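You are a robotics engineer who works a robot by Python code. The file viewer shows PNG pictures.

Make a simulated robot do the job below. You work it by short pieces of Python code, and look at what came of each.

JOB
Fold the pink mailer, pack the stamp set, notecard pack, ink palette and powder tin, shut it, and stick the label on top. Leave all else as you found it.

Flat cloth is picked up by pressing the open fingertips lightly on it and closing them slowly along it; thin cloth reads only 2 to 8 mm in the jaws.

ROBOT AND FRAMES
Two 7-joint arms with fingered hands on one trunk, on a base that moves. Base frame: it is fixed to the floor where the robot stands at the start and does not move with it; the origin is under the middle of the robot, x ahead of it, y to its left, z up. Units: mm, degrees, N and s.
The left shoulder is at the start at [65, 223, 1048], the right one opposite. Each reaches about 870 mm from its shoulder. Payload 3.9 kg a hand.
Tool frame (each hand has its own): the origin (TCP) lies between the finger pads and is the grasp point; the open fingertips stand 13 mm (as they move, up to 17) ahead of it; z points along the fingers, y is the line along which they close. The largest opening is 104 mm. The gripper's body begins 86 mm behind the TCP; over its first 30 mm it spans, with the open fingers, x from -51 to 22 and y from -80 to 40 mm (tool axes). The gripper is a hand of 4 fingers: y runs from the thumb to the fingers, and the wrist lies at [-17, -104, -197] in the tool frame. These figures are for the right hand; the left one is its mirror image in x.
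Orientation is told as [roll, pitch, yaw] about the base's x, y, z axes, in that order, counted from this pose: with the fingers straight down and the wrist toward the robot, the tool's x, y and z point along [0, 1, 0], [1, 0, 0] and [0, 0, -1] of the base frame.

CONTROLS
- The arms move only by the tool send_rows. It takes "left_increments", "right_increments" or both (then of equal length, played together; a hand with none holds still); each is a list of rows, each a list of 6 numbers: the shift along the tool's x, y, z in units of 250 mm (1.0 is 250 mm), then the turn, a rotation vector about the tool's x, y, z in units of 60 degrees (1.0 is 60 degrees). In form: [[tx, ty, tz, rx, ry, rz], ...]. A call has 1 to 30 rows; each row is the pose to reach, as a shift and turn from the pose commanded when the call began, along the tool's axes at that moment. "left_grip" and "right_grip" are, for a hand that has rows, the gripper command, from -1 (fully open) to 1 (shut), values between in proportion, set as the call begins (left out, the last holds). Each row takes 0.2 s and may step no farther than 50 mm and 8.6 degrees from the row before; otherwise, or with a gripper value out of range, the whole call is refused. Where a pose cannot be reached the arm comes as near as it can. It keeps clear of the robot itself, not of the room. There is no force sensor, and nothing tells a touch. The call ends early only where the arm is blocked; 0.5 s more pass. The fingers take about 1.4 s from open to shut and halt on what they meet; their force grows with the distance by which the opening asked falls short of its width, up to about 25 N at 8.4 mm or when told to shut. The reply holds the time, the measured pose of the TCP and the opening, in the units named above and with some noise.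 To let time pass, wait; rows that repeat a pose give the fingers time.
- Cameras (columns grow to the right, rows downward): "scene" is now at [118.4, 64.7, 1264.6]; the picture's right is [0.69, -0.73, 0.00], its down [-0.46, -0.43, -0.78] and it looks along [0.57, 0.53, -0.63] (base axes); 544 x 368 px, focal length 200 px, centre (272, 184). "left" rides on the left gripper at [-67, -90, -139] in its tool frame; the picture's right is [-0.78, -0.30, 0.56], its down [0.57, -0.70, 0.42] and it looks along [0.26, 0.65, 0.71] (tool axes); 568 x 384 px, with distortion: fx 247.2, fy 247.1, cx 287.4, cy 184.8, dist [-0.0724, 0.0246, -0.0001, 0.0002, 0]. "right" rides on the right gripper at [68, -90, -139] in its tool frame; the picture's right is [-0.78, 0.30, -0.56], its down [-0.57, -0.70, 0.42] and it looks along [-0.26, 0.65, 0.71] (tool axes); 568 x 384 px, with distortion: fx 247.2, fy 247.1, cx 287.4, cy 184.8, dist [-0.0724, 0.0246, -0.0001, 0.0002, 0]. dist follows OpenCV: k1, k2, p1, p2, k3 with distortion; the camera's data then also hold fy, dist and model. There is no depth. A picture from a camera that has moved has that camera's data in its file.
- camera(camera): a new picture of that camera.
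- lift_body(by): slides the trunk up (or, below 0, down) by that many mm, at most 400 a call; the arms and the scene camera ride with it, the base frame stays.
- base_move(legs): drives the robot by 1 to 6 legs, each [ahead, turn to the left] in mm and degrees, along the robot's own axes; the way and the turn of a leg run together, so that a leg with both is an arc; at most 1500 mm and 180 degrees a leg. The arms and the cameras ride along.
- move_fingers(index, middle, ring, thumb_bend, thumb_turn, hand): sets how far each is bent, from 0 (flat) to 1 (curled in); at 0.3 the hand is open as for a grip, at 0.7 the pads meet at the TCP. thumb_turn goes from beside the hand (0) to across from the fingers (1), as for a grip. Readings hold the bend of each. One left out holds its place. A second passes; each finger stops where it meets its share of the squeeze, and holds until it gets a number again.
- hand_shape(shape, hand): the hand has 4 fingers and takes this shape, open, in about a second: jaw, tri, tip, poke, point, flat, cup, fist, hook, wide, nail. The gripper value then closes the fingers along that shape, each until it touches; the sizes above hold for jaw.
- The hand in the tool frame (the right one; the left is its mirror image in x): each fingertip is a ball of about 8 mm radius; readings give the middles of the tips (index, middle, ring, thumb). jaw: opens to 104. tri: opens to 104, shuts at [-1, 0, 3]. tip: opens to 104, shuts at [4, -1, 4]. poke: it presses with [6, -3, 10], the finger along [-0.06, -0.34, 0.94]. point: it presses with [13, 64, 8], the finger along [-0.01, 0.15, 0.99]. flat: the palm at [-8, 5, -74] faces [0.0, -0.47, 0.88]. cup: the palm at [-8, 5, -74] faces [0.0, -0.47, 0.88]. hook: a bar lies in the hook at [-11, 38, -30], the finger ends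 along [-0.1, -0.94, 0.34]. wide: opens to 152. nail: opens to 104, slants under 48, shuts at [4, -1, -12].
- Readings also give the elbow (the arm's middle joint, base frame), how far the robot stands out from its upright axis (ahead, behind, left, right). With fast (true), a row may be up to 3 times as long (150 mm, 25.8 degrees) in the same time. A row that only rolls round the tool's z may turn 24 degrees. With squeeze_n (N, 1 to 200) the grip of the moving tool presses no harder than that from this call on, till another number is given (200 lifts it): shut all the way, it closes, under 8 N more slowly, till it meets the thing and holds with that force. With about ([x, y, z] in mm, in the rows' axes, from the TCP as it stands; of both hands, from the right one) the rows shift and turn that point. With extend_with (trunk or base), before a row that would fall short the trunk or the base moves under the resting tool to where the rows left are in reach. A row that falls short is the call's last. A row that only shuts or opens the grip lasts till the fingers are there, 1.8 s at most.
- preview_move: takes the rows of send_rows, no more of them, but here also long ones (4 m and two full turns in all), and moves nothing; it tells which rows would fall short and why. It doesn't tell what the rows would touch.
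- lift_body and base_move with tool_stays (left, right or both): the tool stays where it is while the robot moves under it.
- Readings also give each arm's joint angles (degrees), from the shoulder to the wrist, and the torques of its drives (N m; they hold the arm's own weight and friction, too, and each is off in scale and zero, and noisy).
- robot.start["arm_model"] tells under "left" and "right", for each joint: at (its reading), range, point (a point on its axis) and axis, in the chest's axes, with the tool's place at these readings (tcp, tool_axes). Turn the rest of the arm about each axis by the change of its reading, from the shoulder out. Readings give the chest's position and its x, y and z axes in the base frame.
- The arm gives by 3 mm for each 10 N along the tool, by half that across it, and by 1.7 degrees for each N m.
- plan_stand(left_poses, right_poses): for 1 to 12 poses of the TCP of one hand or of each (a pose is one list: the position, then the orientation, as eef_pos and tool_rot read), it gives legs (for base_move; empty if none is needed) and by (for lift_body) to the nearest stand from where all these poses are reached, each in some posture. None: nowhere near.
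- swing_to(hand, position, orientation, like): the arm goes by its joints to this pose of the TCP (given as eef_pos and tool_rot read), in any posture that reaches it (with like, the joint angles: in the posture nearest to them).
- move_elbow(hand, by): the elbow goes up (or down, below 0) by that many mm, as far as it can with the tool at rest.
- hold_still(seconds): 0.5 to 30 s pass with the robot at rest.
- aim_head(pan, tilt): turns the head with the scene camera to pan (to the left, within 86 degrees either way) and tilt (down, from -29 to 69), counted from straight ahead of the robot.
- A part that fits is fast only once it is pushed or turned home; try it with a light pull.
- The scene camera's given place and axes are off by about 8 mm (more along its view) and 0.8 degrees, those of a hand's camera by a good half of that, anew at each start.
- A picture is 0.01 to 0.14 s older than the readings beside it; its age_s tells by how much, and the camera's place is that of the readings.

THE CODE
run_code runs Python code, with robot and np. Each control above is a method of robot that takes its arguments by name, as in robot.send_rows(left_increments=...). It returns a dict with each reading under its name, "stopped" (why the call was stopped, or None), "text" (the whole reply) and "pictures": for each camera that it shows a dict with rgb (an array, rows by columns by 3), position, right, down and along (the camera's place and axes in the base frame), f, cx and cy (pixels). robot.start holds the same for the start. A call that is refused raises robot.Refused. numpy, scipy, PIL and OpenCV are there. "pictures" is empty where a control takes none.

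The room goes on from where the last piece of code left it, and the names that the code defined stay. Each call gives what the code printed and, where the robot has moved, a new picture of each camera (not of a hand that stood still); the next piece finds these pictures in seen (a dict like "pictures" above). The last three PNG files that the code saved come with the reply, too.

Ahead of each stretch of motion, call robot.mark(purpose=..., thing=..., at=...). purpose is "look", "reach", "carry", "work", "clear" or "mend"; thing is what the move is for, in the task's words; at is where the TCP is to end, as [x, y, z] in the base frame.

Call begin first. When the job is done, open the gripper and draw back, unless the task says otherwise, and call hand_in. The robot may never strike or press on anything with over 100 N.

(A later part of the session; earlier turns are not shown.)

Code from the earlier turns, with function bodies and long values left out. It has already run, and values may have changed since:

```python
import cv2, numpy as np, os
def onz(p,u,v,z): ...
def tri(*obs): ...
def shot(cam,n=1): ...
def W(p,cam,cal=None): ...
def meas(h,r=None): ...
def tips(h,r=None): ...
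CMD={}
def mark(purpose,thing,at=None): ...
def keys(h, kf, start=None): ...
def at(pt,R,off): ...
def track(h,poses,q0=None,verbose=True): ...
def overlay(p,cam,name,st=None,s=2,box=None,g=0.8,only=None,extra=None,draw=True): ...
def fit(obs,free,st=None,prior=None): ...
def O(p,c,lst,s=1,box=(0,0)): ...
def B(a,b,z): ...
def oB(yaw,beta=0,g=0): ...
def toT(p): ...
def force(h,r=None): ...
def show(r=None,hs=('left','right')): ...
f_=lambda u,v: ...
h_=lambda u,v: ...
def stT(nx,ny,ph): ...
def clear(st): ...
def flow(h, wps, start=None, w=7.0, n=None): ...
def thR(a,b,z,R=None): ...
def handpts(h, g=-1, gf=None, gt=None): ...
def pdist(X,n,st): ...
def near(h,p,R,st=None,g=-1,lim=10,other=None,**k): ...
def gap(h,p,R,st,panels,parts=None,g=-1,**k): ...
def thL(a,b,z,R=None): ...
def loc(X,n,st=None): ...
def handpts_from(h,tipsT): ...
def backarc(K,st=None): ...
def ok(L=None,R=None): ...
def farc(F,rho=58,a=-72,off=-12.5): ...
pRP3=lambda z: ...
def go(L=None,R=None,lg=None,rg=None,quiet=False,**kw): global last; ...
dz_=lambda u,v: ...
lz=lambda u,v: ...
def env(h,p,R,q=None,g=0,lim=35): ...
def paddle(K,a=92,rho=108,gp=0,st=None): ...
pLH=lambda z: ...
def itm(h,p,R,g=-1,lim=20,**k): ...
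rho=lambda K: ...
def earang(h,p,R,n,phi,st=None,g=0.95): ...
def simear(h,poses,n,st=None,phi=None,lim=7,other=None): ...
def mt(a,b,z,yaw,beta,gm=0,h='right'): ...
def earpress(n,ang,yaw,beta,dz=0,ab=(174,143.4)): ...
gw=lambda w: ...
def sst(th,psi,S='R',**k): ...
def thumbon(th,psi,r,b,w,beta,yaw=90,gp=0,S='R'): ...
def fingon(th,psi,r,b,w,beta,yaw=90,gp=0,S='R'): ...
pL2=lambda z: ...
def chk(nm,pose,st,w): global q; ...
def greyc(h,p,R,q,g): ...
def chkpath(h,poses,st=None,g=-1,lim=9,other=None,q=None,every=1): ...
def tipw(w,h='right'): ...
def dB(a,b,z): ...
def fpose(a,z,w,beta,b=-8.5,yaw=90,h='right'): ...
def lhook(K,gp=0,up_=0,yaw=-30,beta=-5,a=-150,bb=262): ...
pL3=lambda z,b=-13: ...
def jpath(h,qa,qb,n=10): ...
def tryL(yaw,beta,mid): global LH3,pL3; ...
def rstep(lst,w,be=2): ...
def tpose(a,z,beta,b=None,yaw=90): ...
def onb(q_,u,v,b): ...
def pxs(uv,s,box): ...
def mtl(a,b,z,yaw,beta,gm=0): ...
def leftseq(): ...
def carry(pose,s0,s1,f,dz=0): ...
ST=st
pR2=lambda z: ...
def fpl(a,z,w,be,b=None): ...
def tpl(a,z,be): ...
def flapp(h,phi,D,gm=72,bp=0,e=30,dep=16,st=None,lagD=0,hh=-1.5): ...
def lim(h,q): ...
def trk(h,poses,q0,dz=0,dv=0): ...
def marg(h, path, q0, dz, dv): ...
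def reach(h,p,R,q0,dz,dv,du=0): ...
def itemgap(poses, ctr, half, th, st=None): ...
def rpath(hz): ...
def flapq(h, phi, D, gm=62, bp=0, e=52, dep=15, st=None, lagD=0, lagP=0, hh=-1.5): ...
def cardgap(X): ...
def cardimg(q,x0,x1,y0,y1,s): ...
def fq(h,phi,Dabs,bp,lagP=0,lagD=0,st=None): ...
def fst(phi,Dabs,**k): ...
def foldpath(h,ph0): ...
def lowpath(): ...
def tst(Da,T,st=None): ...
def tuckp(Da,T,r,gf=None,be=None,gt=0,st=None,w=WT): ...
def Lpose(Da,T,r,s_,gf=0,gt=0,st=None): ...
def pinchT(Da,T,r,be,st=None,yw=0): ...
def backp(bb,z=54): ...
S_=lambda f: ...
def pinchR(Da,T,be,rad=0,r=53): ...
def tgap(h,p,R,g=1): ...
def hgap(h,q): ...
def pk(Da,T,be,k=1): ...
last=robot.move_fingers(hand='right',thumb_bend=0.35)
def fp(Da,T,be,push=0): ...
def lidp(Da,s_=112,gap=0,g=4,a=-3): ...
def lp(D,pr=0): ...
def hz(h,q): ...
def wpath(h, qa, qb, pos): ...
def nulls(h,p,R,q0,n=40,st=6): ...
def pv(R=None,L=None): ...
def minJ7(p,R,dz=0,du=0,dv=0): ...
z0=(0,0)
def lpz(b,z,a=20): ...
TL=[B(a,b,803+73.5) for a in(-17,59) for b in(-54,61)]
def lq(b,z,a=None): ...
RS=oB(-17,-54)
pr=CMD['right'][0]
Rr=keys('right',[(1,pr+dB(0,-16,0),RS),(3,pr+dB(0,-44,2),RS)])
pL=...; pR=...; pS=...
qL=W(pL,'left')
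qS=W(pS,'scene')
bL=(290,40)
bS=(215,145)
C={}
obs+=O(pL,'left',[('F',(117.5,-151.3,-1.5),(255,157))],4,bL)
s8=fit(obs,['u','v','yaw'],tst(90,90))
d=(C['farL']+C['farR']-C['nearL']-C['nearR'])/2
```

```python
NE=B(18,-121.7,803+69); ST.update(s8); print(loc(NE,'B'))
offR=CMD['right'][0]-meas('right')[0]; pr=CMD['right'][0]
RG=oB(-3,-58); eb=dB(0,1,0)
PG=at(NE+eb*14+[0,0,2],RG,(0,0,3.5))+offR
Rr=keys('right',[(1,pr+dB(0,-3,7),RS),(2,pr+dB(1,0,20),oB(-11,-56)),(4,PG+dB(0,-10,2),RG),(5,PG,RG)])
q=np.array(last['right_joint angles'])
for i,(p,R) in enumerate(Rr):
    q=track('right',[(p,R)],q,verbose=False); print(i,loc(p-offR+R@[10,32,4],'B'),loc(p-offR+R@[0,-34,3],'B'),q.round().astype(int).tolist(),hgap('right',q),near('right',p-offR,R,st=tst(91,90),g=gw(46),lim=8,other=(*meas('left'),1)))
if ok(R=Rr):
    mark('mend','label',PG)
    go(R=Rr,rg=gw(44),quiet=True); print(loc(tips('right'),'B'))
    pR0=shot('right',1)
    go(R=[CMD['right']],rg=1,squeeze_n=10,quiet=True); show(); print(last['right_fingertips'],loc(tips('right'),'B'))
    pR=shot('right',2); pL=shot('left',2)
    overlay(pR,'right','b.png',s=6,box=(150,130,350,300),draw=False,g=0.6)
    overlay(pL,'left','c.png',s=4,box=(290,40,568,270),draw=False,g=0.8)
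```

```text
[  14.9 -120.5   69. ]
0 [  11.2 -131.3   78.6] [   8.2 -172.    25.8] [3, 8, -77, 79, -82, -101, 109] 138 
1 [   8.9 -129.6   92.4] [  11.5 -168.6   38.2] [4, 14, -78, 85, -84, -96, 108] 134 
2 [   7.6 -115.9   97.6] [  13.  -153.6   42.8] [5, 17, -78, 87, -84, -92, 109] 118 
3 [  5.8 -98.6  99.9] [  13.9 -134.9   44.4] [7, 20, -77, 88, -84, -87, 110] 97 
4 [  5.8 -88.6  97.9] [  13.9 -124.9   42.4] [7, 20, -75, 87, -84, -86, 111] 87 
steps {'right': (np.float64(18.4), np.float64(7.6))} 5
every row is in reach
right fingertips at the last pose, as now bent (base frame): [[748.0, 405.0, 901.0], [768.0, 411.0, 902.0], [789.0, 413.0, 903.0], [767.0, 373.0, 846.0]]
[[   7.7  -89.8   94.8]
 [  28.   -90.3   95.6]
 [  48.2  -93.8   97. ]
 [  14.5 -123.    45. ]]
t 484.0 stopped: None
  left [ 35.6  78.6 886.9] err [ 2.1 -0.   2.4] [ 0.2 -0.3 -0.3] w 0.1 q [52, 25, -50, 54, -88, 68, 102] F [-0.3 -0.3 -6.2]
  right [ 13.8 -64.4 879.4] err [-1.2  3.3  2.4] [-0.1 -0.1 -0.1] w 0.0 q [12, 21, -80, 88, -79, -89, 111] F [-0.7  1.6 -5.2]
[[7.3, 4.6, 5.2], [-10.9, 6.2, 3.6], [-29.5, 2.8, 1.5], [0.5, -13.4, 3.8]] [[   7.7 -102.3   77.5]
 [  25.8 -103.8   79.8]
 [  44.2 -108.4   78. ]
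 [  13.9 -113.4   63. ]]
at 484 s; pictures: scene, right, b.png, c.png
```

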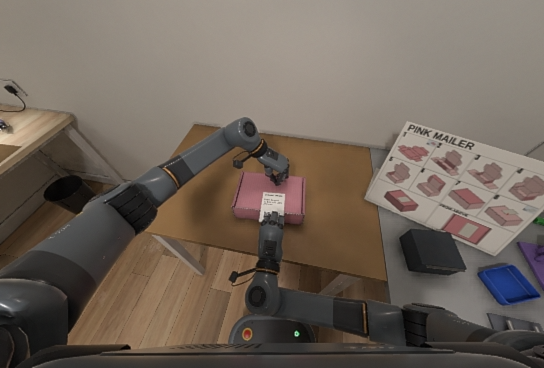

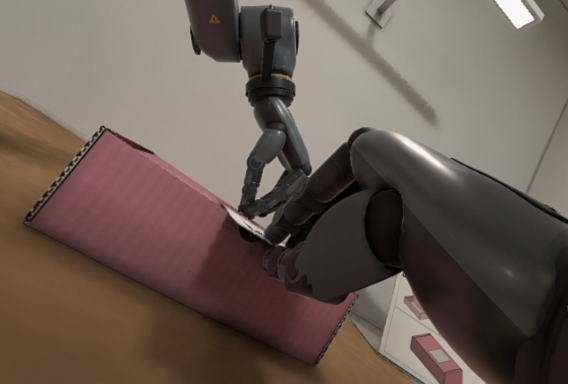

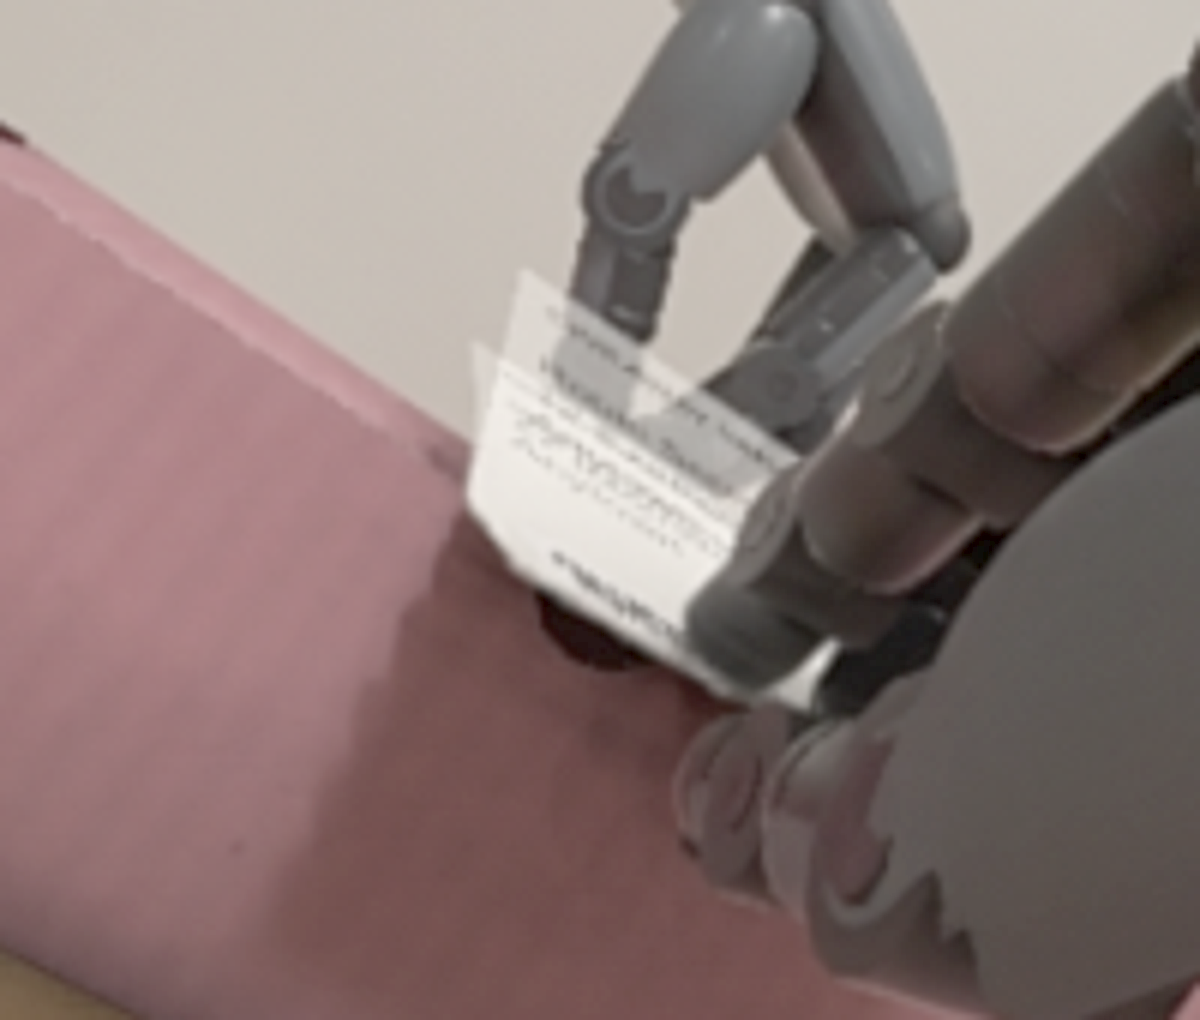

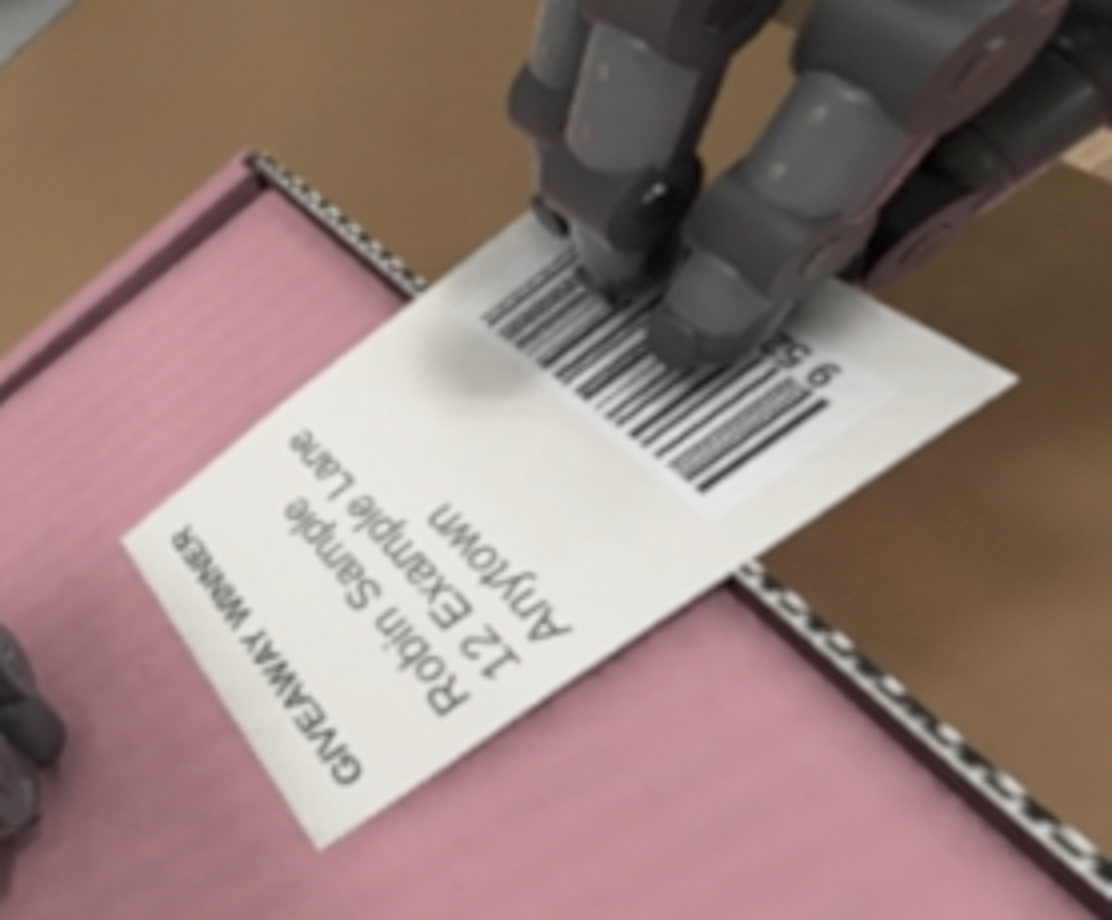

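```python
r=robot.camera(camera='right'); print([k for k in r])
if 'right_fingertips' in r: last=r; show(); print(last['right_fingertips'],last['right_bend'],loc(tips('right'),'B'))
pR=shot('right',2); pL=shot('left',2)
overlay(pR,'right','b.png',s=7,box=(200,160,350,300),draw=False,g=0.6)
overlay(pL,'left','c.png',s=4,box=(290,40,568,270),draw=False,g=0.8)
```

```text
['stopped', 'text', 'taken', 'pictures']
at 487 s; pictures: b.png, c.png
```

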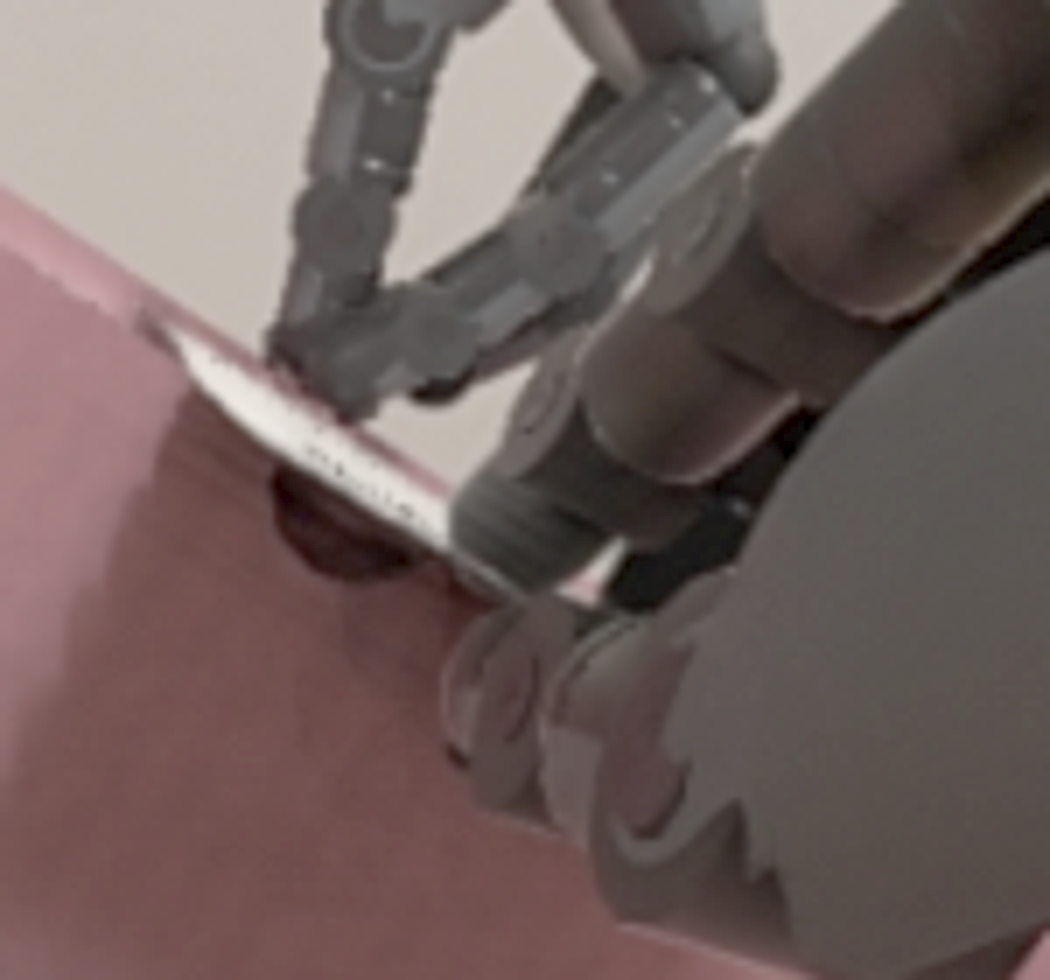

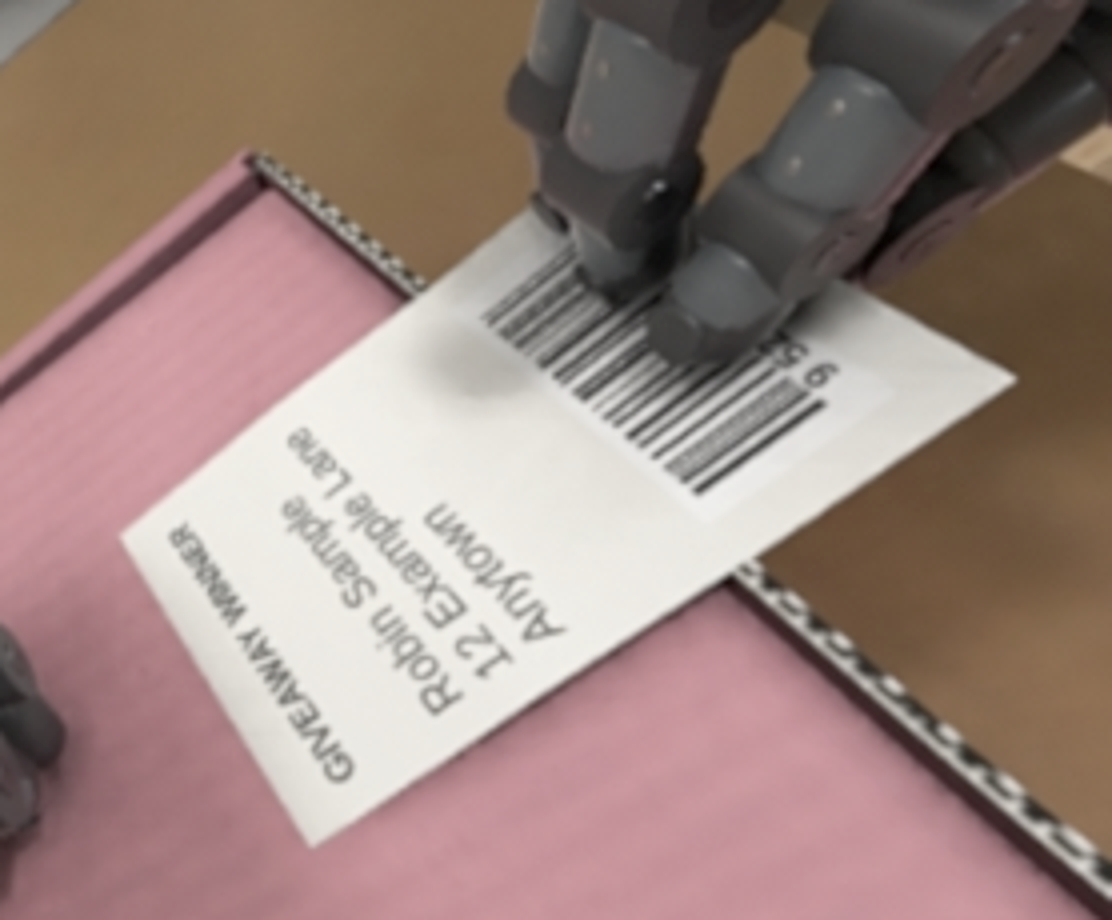

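```python
offR=CMD['right'][0]-meas('right')[0]+[0,0,2.5]; offL=CMD['left'][0]-meas('left')[0]+[0,0,2.4]
def lpz(b,z,a=20): return at(B(a,b,803+z),RG,(0,0,3.5))+offR,RG
Rr=keys('right',[(1,*lpz(-106,80,15)),(3,*lpz(-99,108,15)),(5,*lpz(-80,140,16)),(7,*lpz(-48,160,18)),(9,*lpz(-10,160)),(11,*lpz(0,146)),(13,*lpz(-15,131)),(15,*lpz(-27,116)),(16,*lpz(-30,109))])
pl=CMD['left'][0]; RP=CMD['left'][1]
Ll=keys('left',[(2,pl,RP),(3,pl+[0,0,10],RP),(6,B(12,66,803+130)+offL,RP)])
q=np.array(last['right_joint angles'])
for i,(p,R) in enumerate(Rr):
    q=track('right',[(p,R)],q,verbose=False)
    if i%2==0: print(i,loc(p-offR,'B'),q.round().astype(int).tolist(),hgap('right',q),near('right',p-offR,R,st=tst(90,90),g=1,lim=6,other=(*Ll[min(i,5)],1)))
if ok(L=Ll,R=Rr):
    mark('mend','label',Rr[-1][0])
    go(L=Ll,R=Rr,quiet=True); show(); print(last['right_fingertips'],loc(tips('right'),'B'))
    pS=shot('scene',3); pR=shot('right',2); pL=shot('left',2)
    TL=[B(a,b,803+73.5) for a in(-17,59) for b in(-54,60)]
    overlay(pR,'right','b.png',s=2,st=tst(90,90),draw=False,g=0.7)
    overlay(pL,'left','c.png',s=2,st=tst(90,90),only=['D'],g=0.7,extra=TL)
    overlay(pS,'scene','a.png',s=9,box=(215,145,320,245),draw=False,extra=TL)
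```

```text
0 [  14.8 -109.    81.9] [11, 22, -79, 89, -80, -89, 110] 89 
2 [  14.8 -102.   109.9] [11, 22, -76, 94, -80, -87, 106] 96 
4 [ 15.8 -83.  141.9] [11, 23, -73, 99, -79, -84, 101] 106 
6 [ 17.8 -51.  161.9] [13, 23, -69, 100, -76, -81, 98] 110 
8 [ 19.8 -13.  161.9] [15, 23, -65, 96, -74, -77, 100] 102 
10 [ 19.8  -3.  147.9] [15, 22, -64, 93, -75, -76, 102] 85 
12 [ 19.8 -18.  132.9] [14, 21, -65, 92, -77, -76, 104] 72 
14 [ 19.8 -30.  117.9] [12, 21, -66, 90, -79, -77, 106] 60 
steps {'left': (np.float64(21.5), np.float64(0.0)), 'right': (np.float64(21.4), np.float64(0.0))} 16
every row is in reach
left fingertips at the last pose, as now bent (base frame): [[713.0, 548.0, 929.0], [709.0, 565.0, 929.0], [705.0, 584.0, 933.0], [704.0, 555.0, 931.0]]
right fingertips at the last pose, as now bent (base frame): [[737.0, 467.0, 913.0], [754.0, 472.0, 915.0], [774.0, 471.0, 914.0], [746.0, 459.0, 901.0]]
t 493.1 stopped: None
  left [ 33.8 109.2 934. ] err [ 0.4 -0.6  1. ] [ 0.2 -0.  -0.3] w 0.1 q [59, 24, -49, 48, -86, 73, 102] F [-0.3 -0.6 -0.8]
  right [ 29.6  10.6 912.3] err [-1.2  3.2 -1.6] [-0.5  0.1 -0. ] w 0.0 q [18, 23, -73, 90, -73, -82, 108] F [-1.   0.9 -0.5]
[[7.0, 1.9, 4.5], [-11.3, 4.3, 4.1], [-30.8, 1.8, -0.5], [0.9, -9.0, 1.4]] [[ 13.2 -27.9 108.5]
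 [ 31.5 -27.9 110.7]
 [ 50.7 -34.2 111.1]
 [ 18.8 -36.7 101. ]]
at 494 s; pictures: scene, right, left, b.png, c.png, a.png
```

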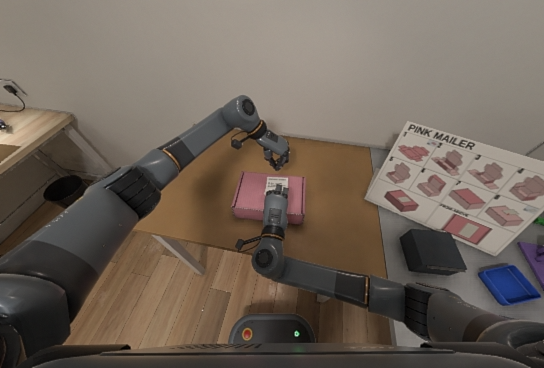

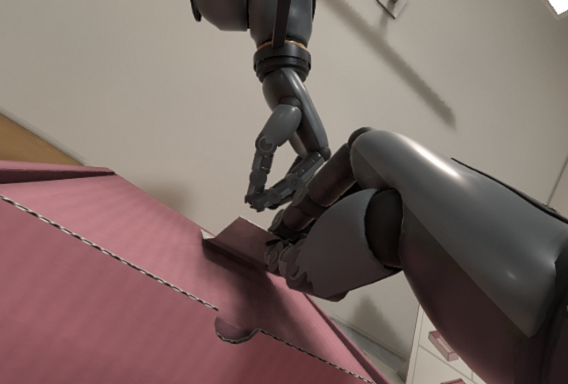

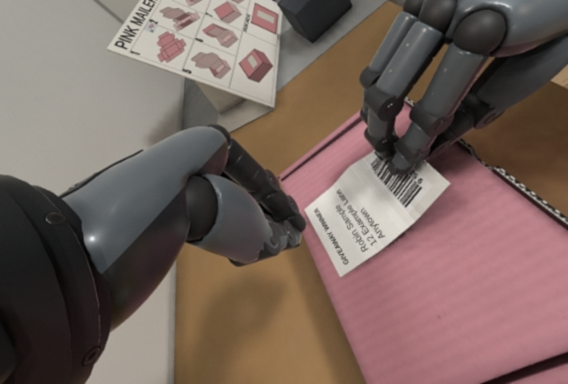

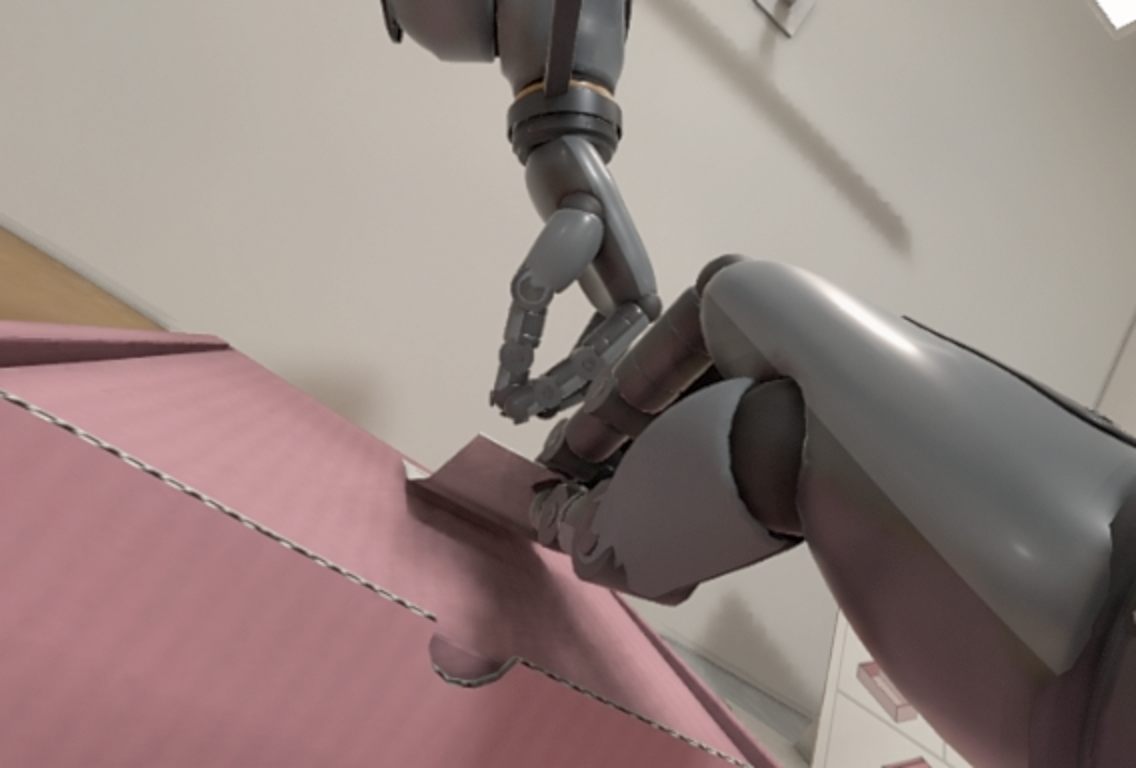

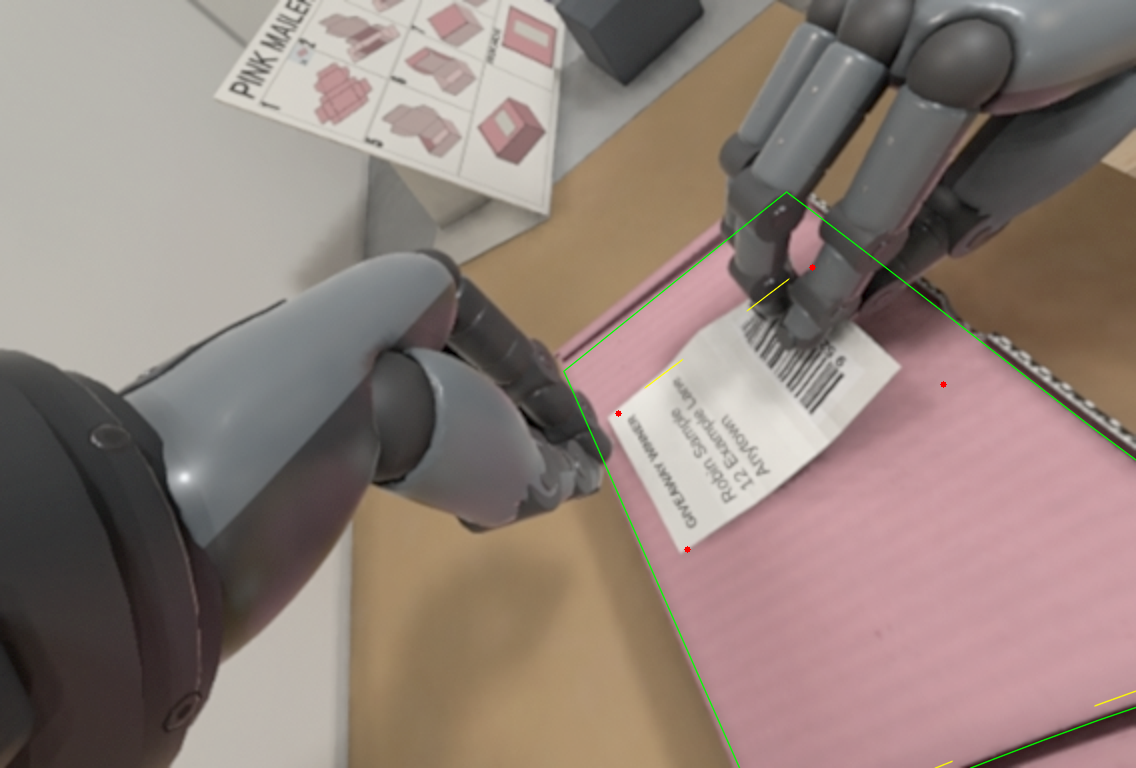

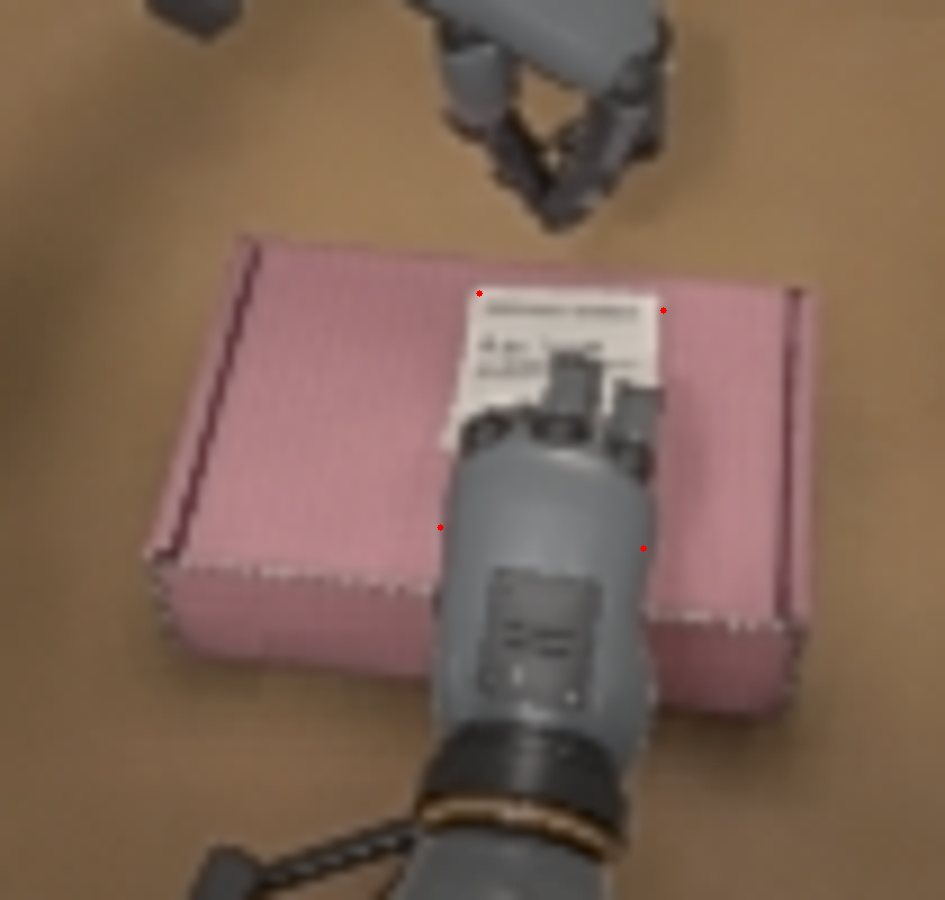

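```python
qL=W(pL,'left')
fl=loc(onz(qL,*pxs((680,553),2,z0),876),'B'); fr=loc(onz(qL,*pxs((608,417),2,z0),876),'B'); print(fl,fr)
AC=(fl[0]+fr[0])/2; BF=(fl[1]+fr[1])/2
offL=CMD['left'][0]-meas('left')[0]; print(offL.round(1)); RP=oB(-90,0,1)
Ll=keys('left',[(2,*lq(BF-14,104)),(3,*lq(BF-17,90)),(5,*lq(BF-17,82))])
chkpath('left',Ll,st=tst(91,90),g=1,lim=4,other=(*meas('right'),1),every=2)
print(near('right',meas('right')[0]+[0,0,4],RG,st=tst(90,90),g=gw(40),lim=10,other=(*Ll[-1],1)))
if ok(L=Ll):
    mark('work','label',Ll[-1][0])
    go(L=Ll,quiet=True); show(hs=('left',)); print(loc(tips('left'),'B'))
    mark('clear','label',B(20,-125,925))
    pr=CMD['right'][0]
    go(R=[(pr+[0,0,2],RG),(pr+[0,0,4],RG),(pr+[0,0,5],RG),(pr+[0,0,5],RG)],rg=gw(42),squeeze_n=200,quiet=True); show(); print(last['right_fingertips'],loc(tips('right'),'B'))
    pR=shot('right',2); pL=shot('left',2)
    overlay(pR,'right','b.png',s=6,box=(170,150,370,330),draw=False,g=0.6)
    overlay(pL,'left','c.png',s=3,box=(220,20,568,340),draw=False,g=0.8,extra=TL)
```

```text
[-16.9  63.5  73. ] [60.8 66.  73. ]
[-0.4  0.6 -1. ]
0 [ 16  57 117] [57, 24, -50, 50, -86, 71, 103]    
2 [18 48 89] [55, 24, -51, 51, -86, 68, 103]    
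4 [18 48 81] [55, 24, -52, 49, -86, 67, 102] rng/K+:2 idx/D-:-3 mid/D-:-3 rng/D-:0 th/D-:-2   
th/D-:8
steps {'left': (np.float64(17.0), np.float64(0.7))} 5
every row is in reach
left fingertips at the last pose, as now bent (base frame): [[727.0, 534.0, 880.0], [721.0, 551.0, 880.0], [717.0, 570.0, 884.0], [717.0, 540.0, 882.0]]
t 497.0 stopped: None
  left [ 40.6  90.1 888.3] err [ 1.1 -1.2  4.3] [ 0.2 -0.1 -0.2] w 0.1 q [54, 24, -51, 50, -87, 68, 102] F [ 2.2  1.2 -9.4]
[[23.9 40.5 81.5]
 [23.7 59.1 81.8]
 [25.3 77.3 85.1]
 [16.5 49.6 84.1]]
t 498.3 stopped: None
  left [ 41.4  89.9 887.4] err [ 1.9 -1.4  3.4] [ 0.1 -0.  -0. ] w 0.1 q [54, 24, -51, 50, -87, 68, 102] F [ 1.4  3.2 -9.4]
  right [ 30.6  14.4 918. ] err [-0.2  7.1 -0.9] [-0.4  0.  -0. ] w 48.9 q [18, 23, -73, 90, -73, -82, 107] F [-2.4 -4.2  0.9]
[[9.0, 27.4, 4.4], [-10.7, 25.2, 4.1], [-32.1, 26.1, -0.2], [1.0, -37.4, 2.5]] [[ 12.3 -10.3 135.8]
 [ 31.9 -12.8 134.1]
 [ 53.1 -17.  137.2]
 [ 18.4 -47.   82.1]]
at 499 s; pictures: scene, right, left, b.png, c.png
```

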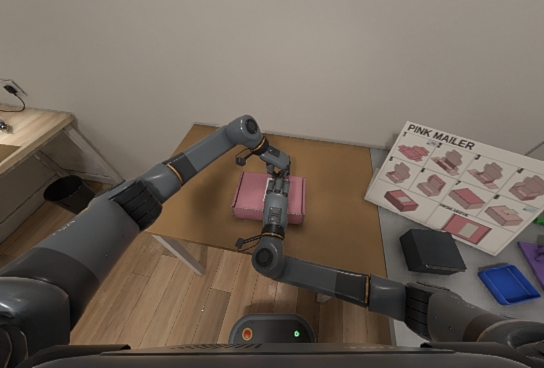

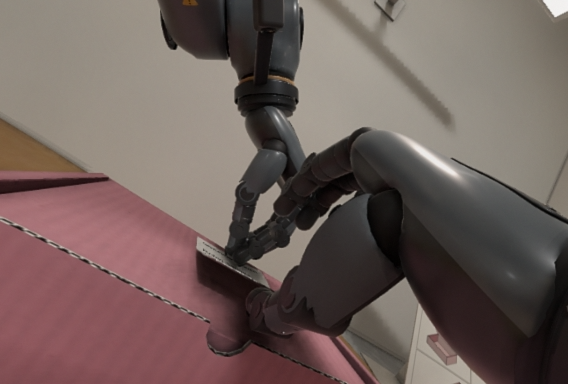

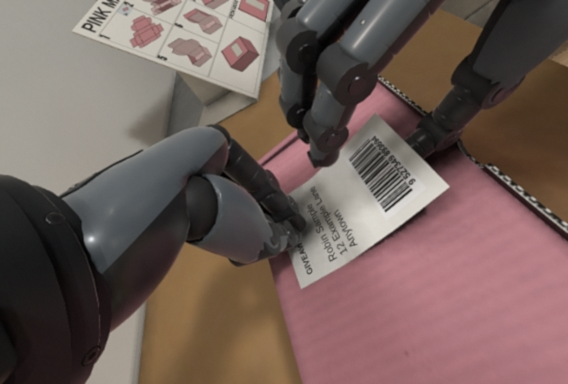

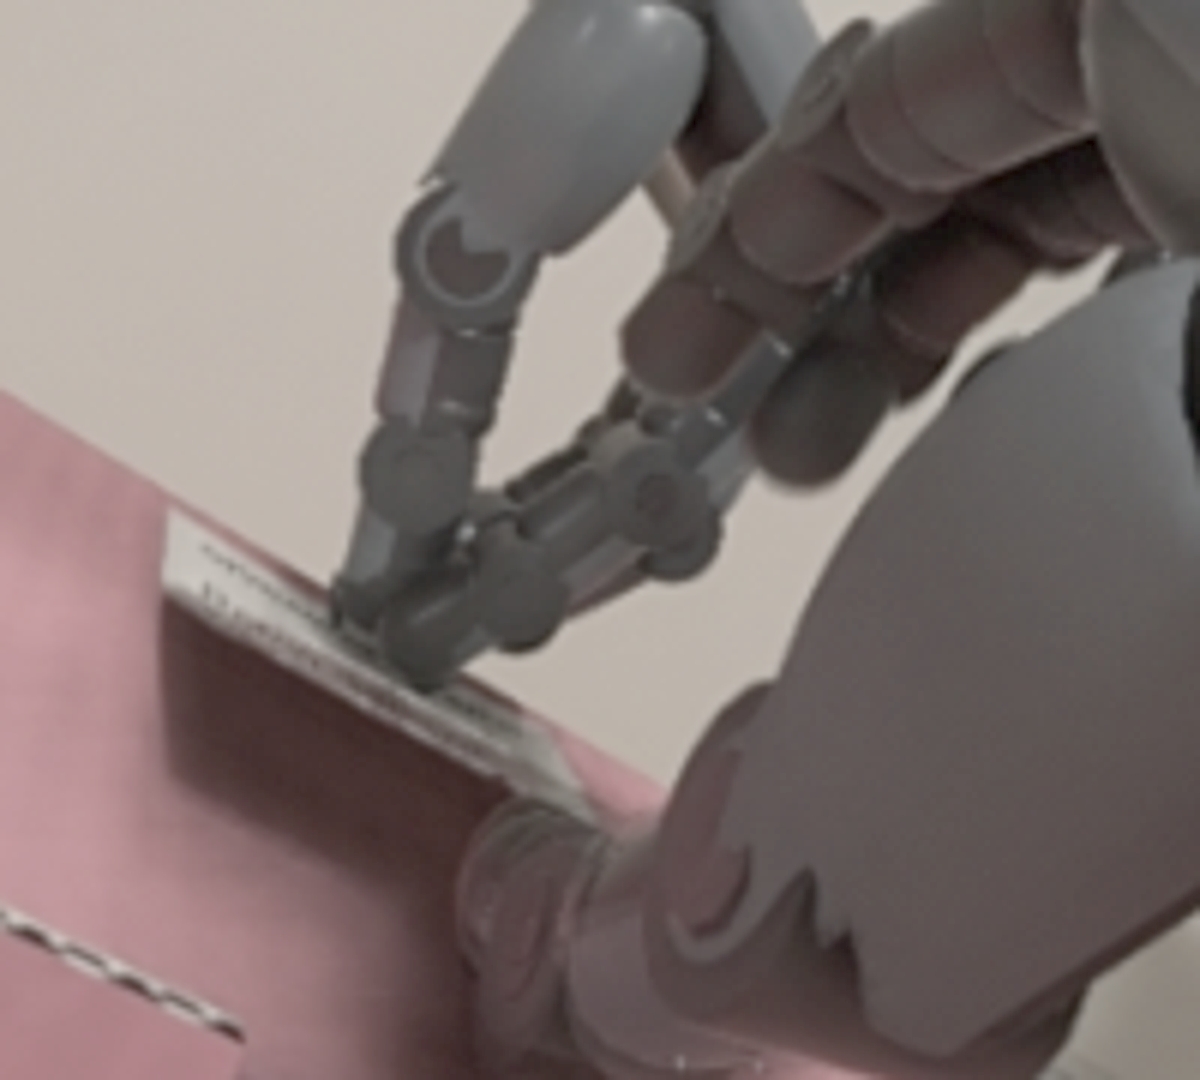

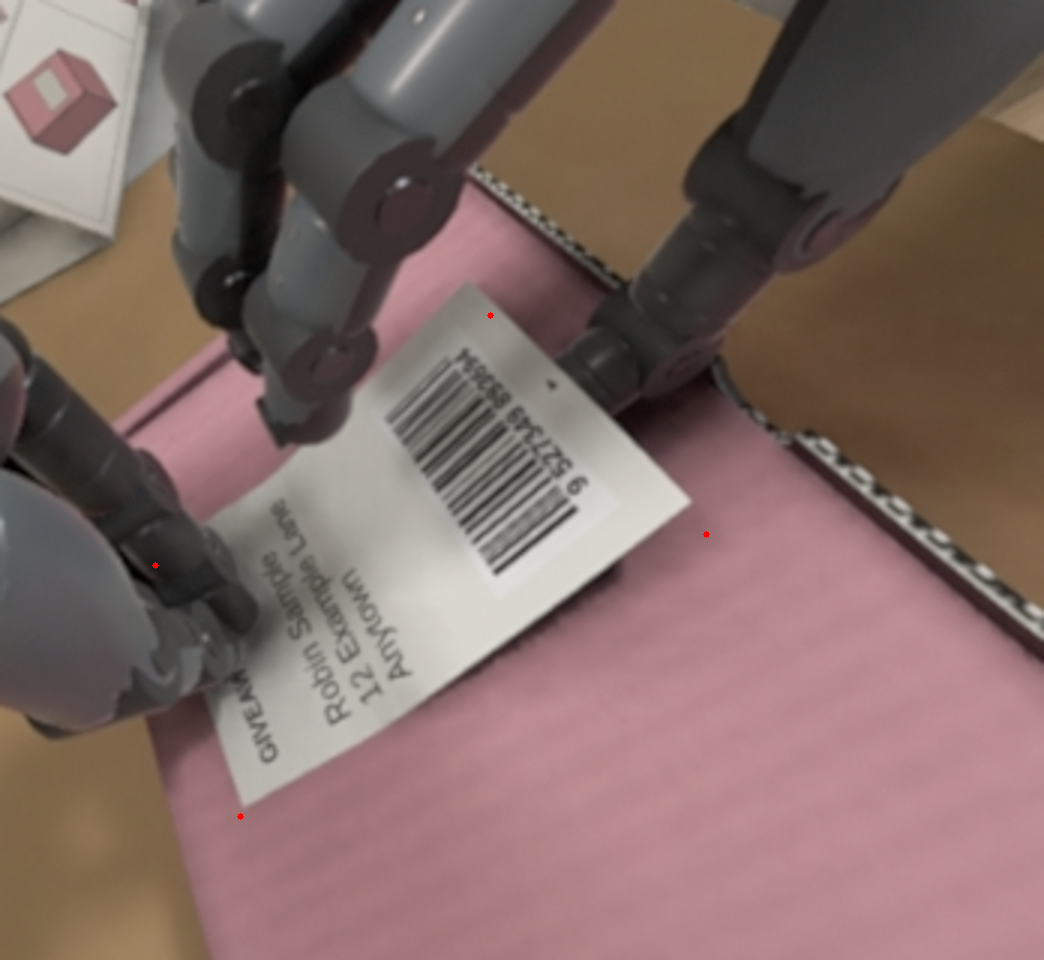

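```python
last=robot.hold_still(seconds=1.0); show(); print(last['right_fingertips'],last['right_bend'],loc(tips('right'),'B'),loc(tips('left'),'B'))
pR=shot('right',4); pL=shot('left',4)
overlay(pR,'right','b.png',s=10,box=(185,225,305,345),draw=False,g=0.5)
overlay(pL,'left','c.png',s=8,box=(330,90,480,230),draw=False,g=0.8)
```

```text
t 500.0 stopped: None
  left [ 41.5  89.6 887.4] err [ 2.  -1.8  3.4] [ 0.2 -0.1 -0. ] w 0.1 q [54, 23, -51, 50, -87, 68, 102] F [-0.1  1.1 -8.7]
  right [ 30.2  10.8 918.6] err [-0.6  3.5 -0.3] [-0.3  0.1 -0.1] w 42.4 q [18, 23, -73, 90, -73, -82, 107] F [-1.1  0.6 -0.3]
[[9.3, 28.4, 4.7], [-10.5, 29.2, 3.9], [-32.3, 30.0, 0.0], [-0.7, -30.4, 2.9]] [0.54, 0.54, 0.54, 0.53, 1.0] [[ 12.2 -13.1 137.1]
 [ 32.  -14.4 138.2]
 [ 53.6 -18.5 141. ]
 [ 20.4 -46.5  88.4]] [[24.9 40.1 80.6]
 [24.6 58.7 80.9]
 [26.1 76.9 84.2]
 [17.4 49.2 83.2]]
at 500 s; pictures: scene, right, b.png, c.png
```

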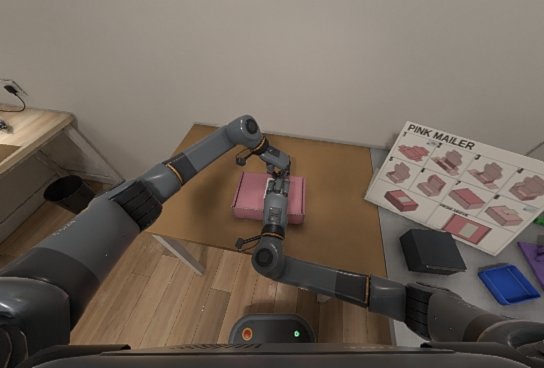

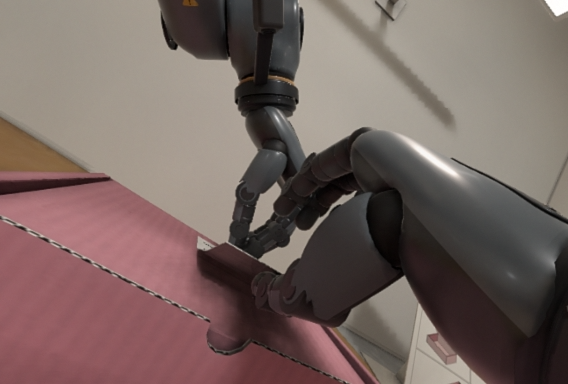

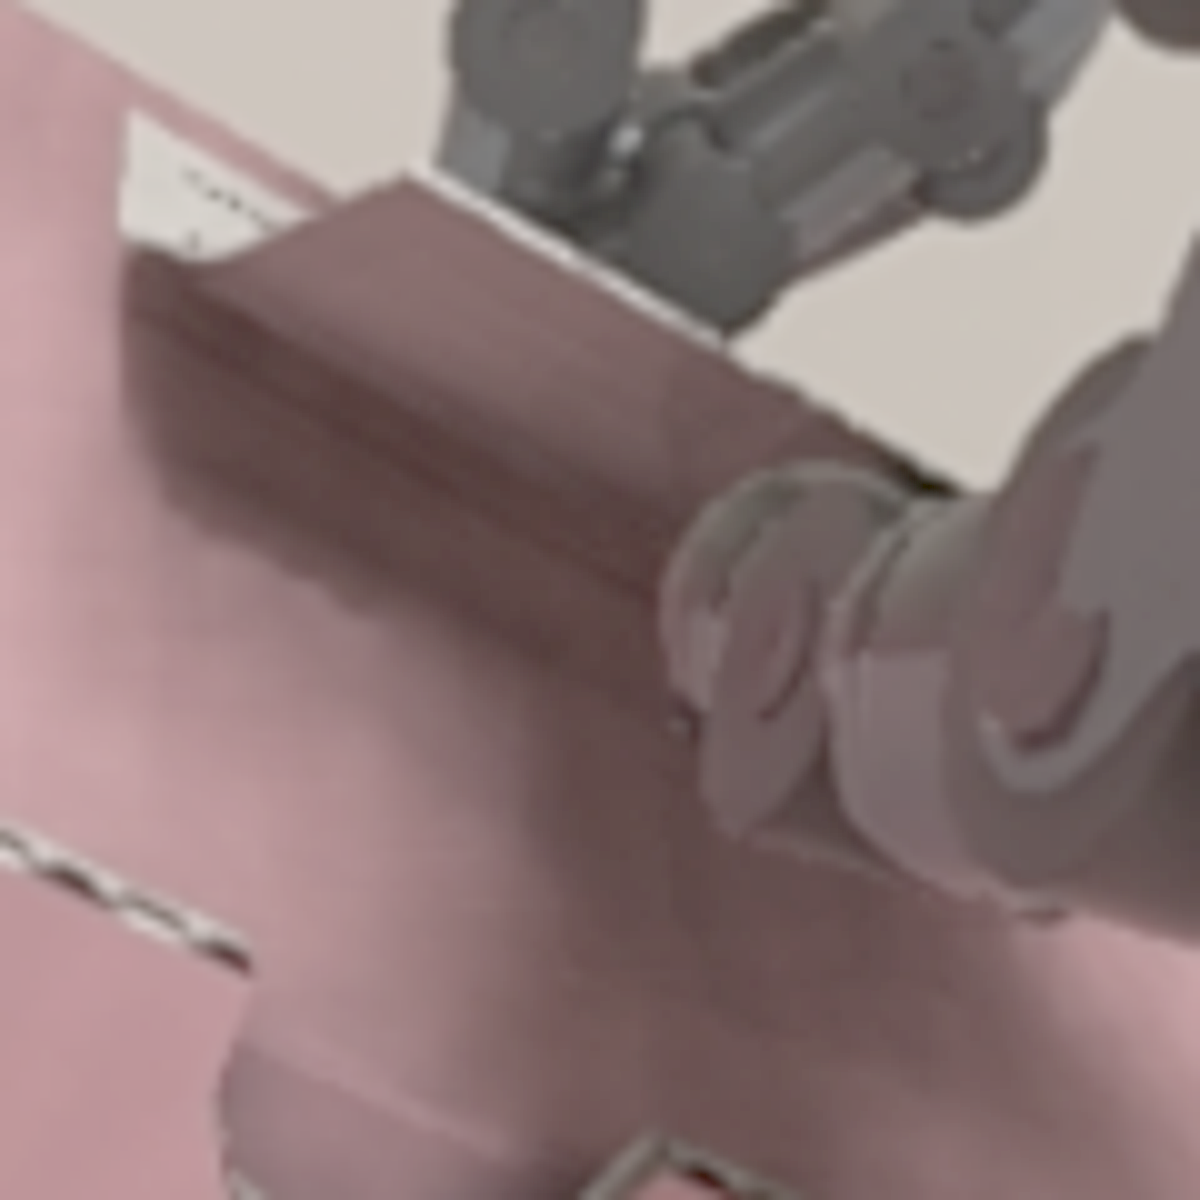

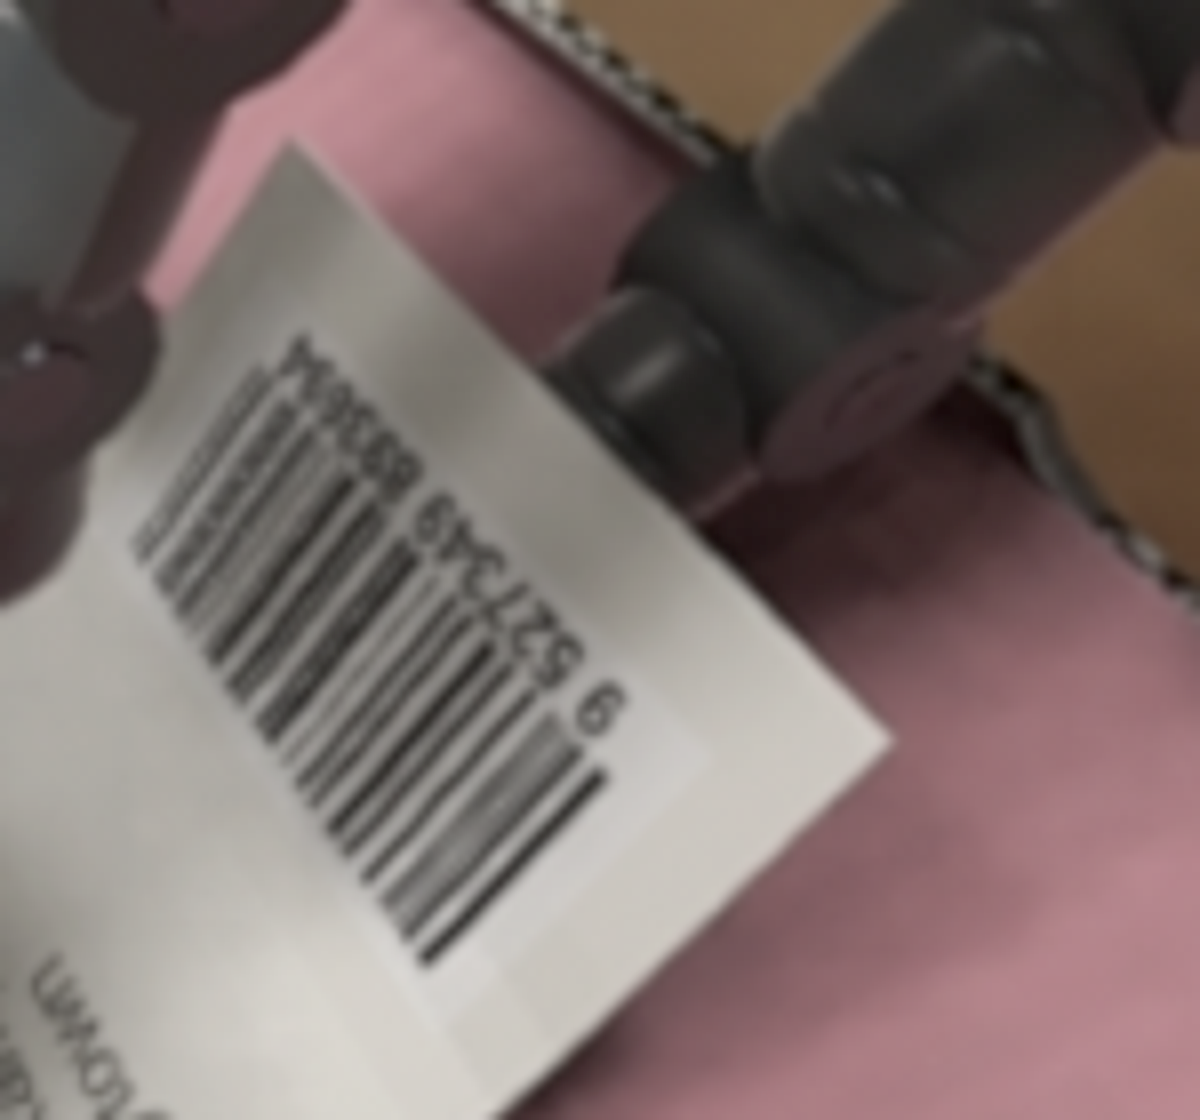

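```python
pr=CMD['right'][0]; offR=pr-meas('right')[0]
mark('clear','label',B(17,-115,850))
go(R=[(pr+dB(0,-4,0),RG),(pr+dB(0,-9,0),RG),(pr+dB(0,-15,0),RG)],quiet=True); F=force('right'); print(F,force('left'))
pL=shot('left',1); overlay(pL,'left','b.png',s=3,box=(220,20,568,340),draw=False,g=0.8,extra=TL)
if F[1]>-1.5:
    pr=CMD['right'][0]; IS=np.array(last['right_fingertips'][0])
    pS_=at(B(12,-93,803+62),RG,IS)+offR
    Rr=keys('right',[(2,pr+dB(0,-35,0),RG),(4,pr+dB(0,-72,-18),RG),(6,pS_+dB(0,-9,4),RG),(7,pS_,RG)])
    q=np.array(last['right_joint angles'])
    for i,(p,R) in enumerate(Rr):
        q=track('right',[(p,R)],q,verbose=False); print(i,loc(p-offR,'B'),hgap('right',q),tgap('right',p-offR,R,gw(42)),near('right',p-offR,R,st=tst(91,90),g=gw(42),lim=6))
```

```text
[-0.8  0.7 -0.4] [-0.2  0.8 -8.3]
0 [ 20.4 -65.  115.6] 74 th/table:84 
1 [ 20.4 -82.7 115.6] 85 th/table:84 
2 [  20.5 -105.3  110. ] 98 th/table:79 
3 [  20.4 -119.7   97.6] 105 th/table:66 
4 [  20.3 -121.    69.2] 97 th/table:38 
5 [  20.3 -121.5   44.4] 95 th/table:13 
6 [  20.3 -112.5   40.4] 86 th/table:9 idx/F-:4 mid/F-:5
at 501 s; pictures: scene, right, b.png
```

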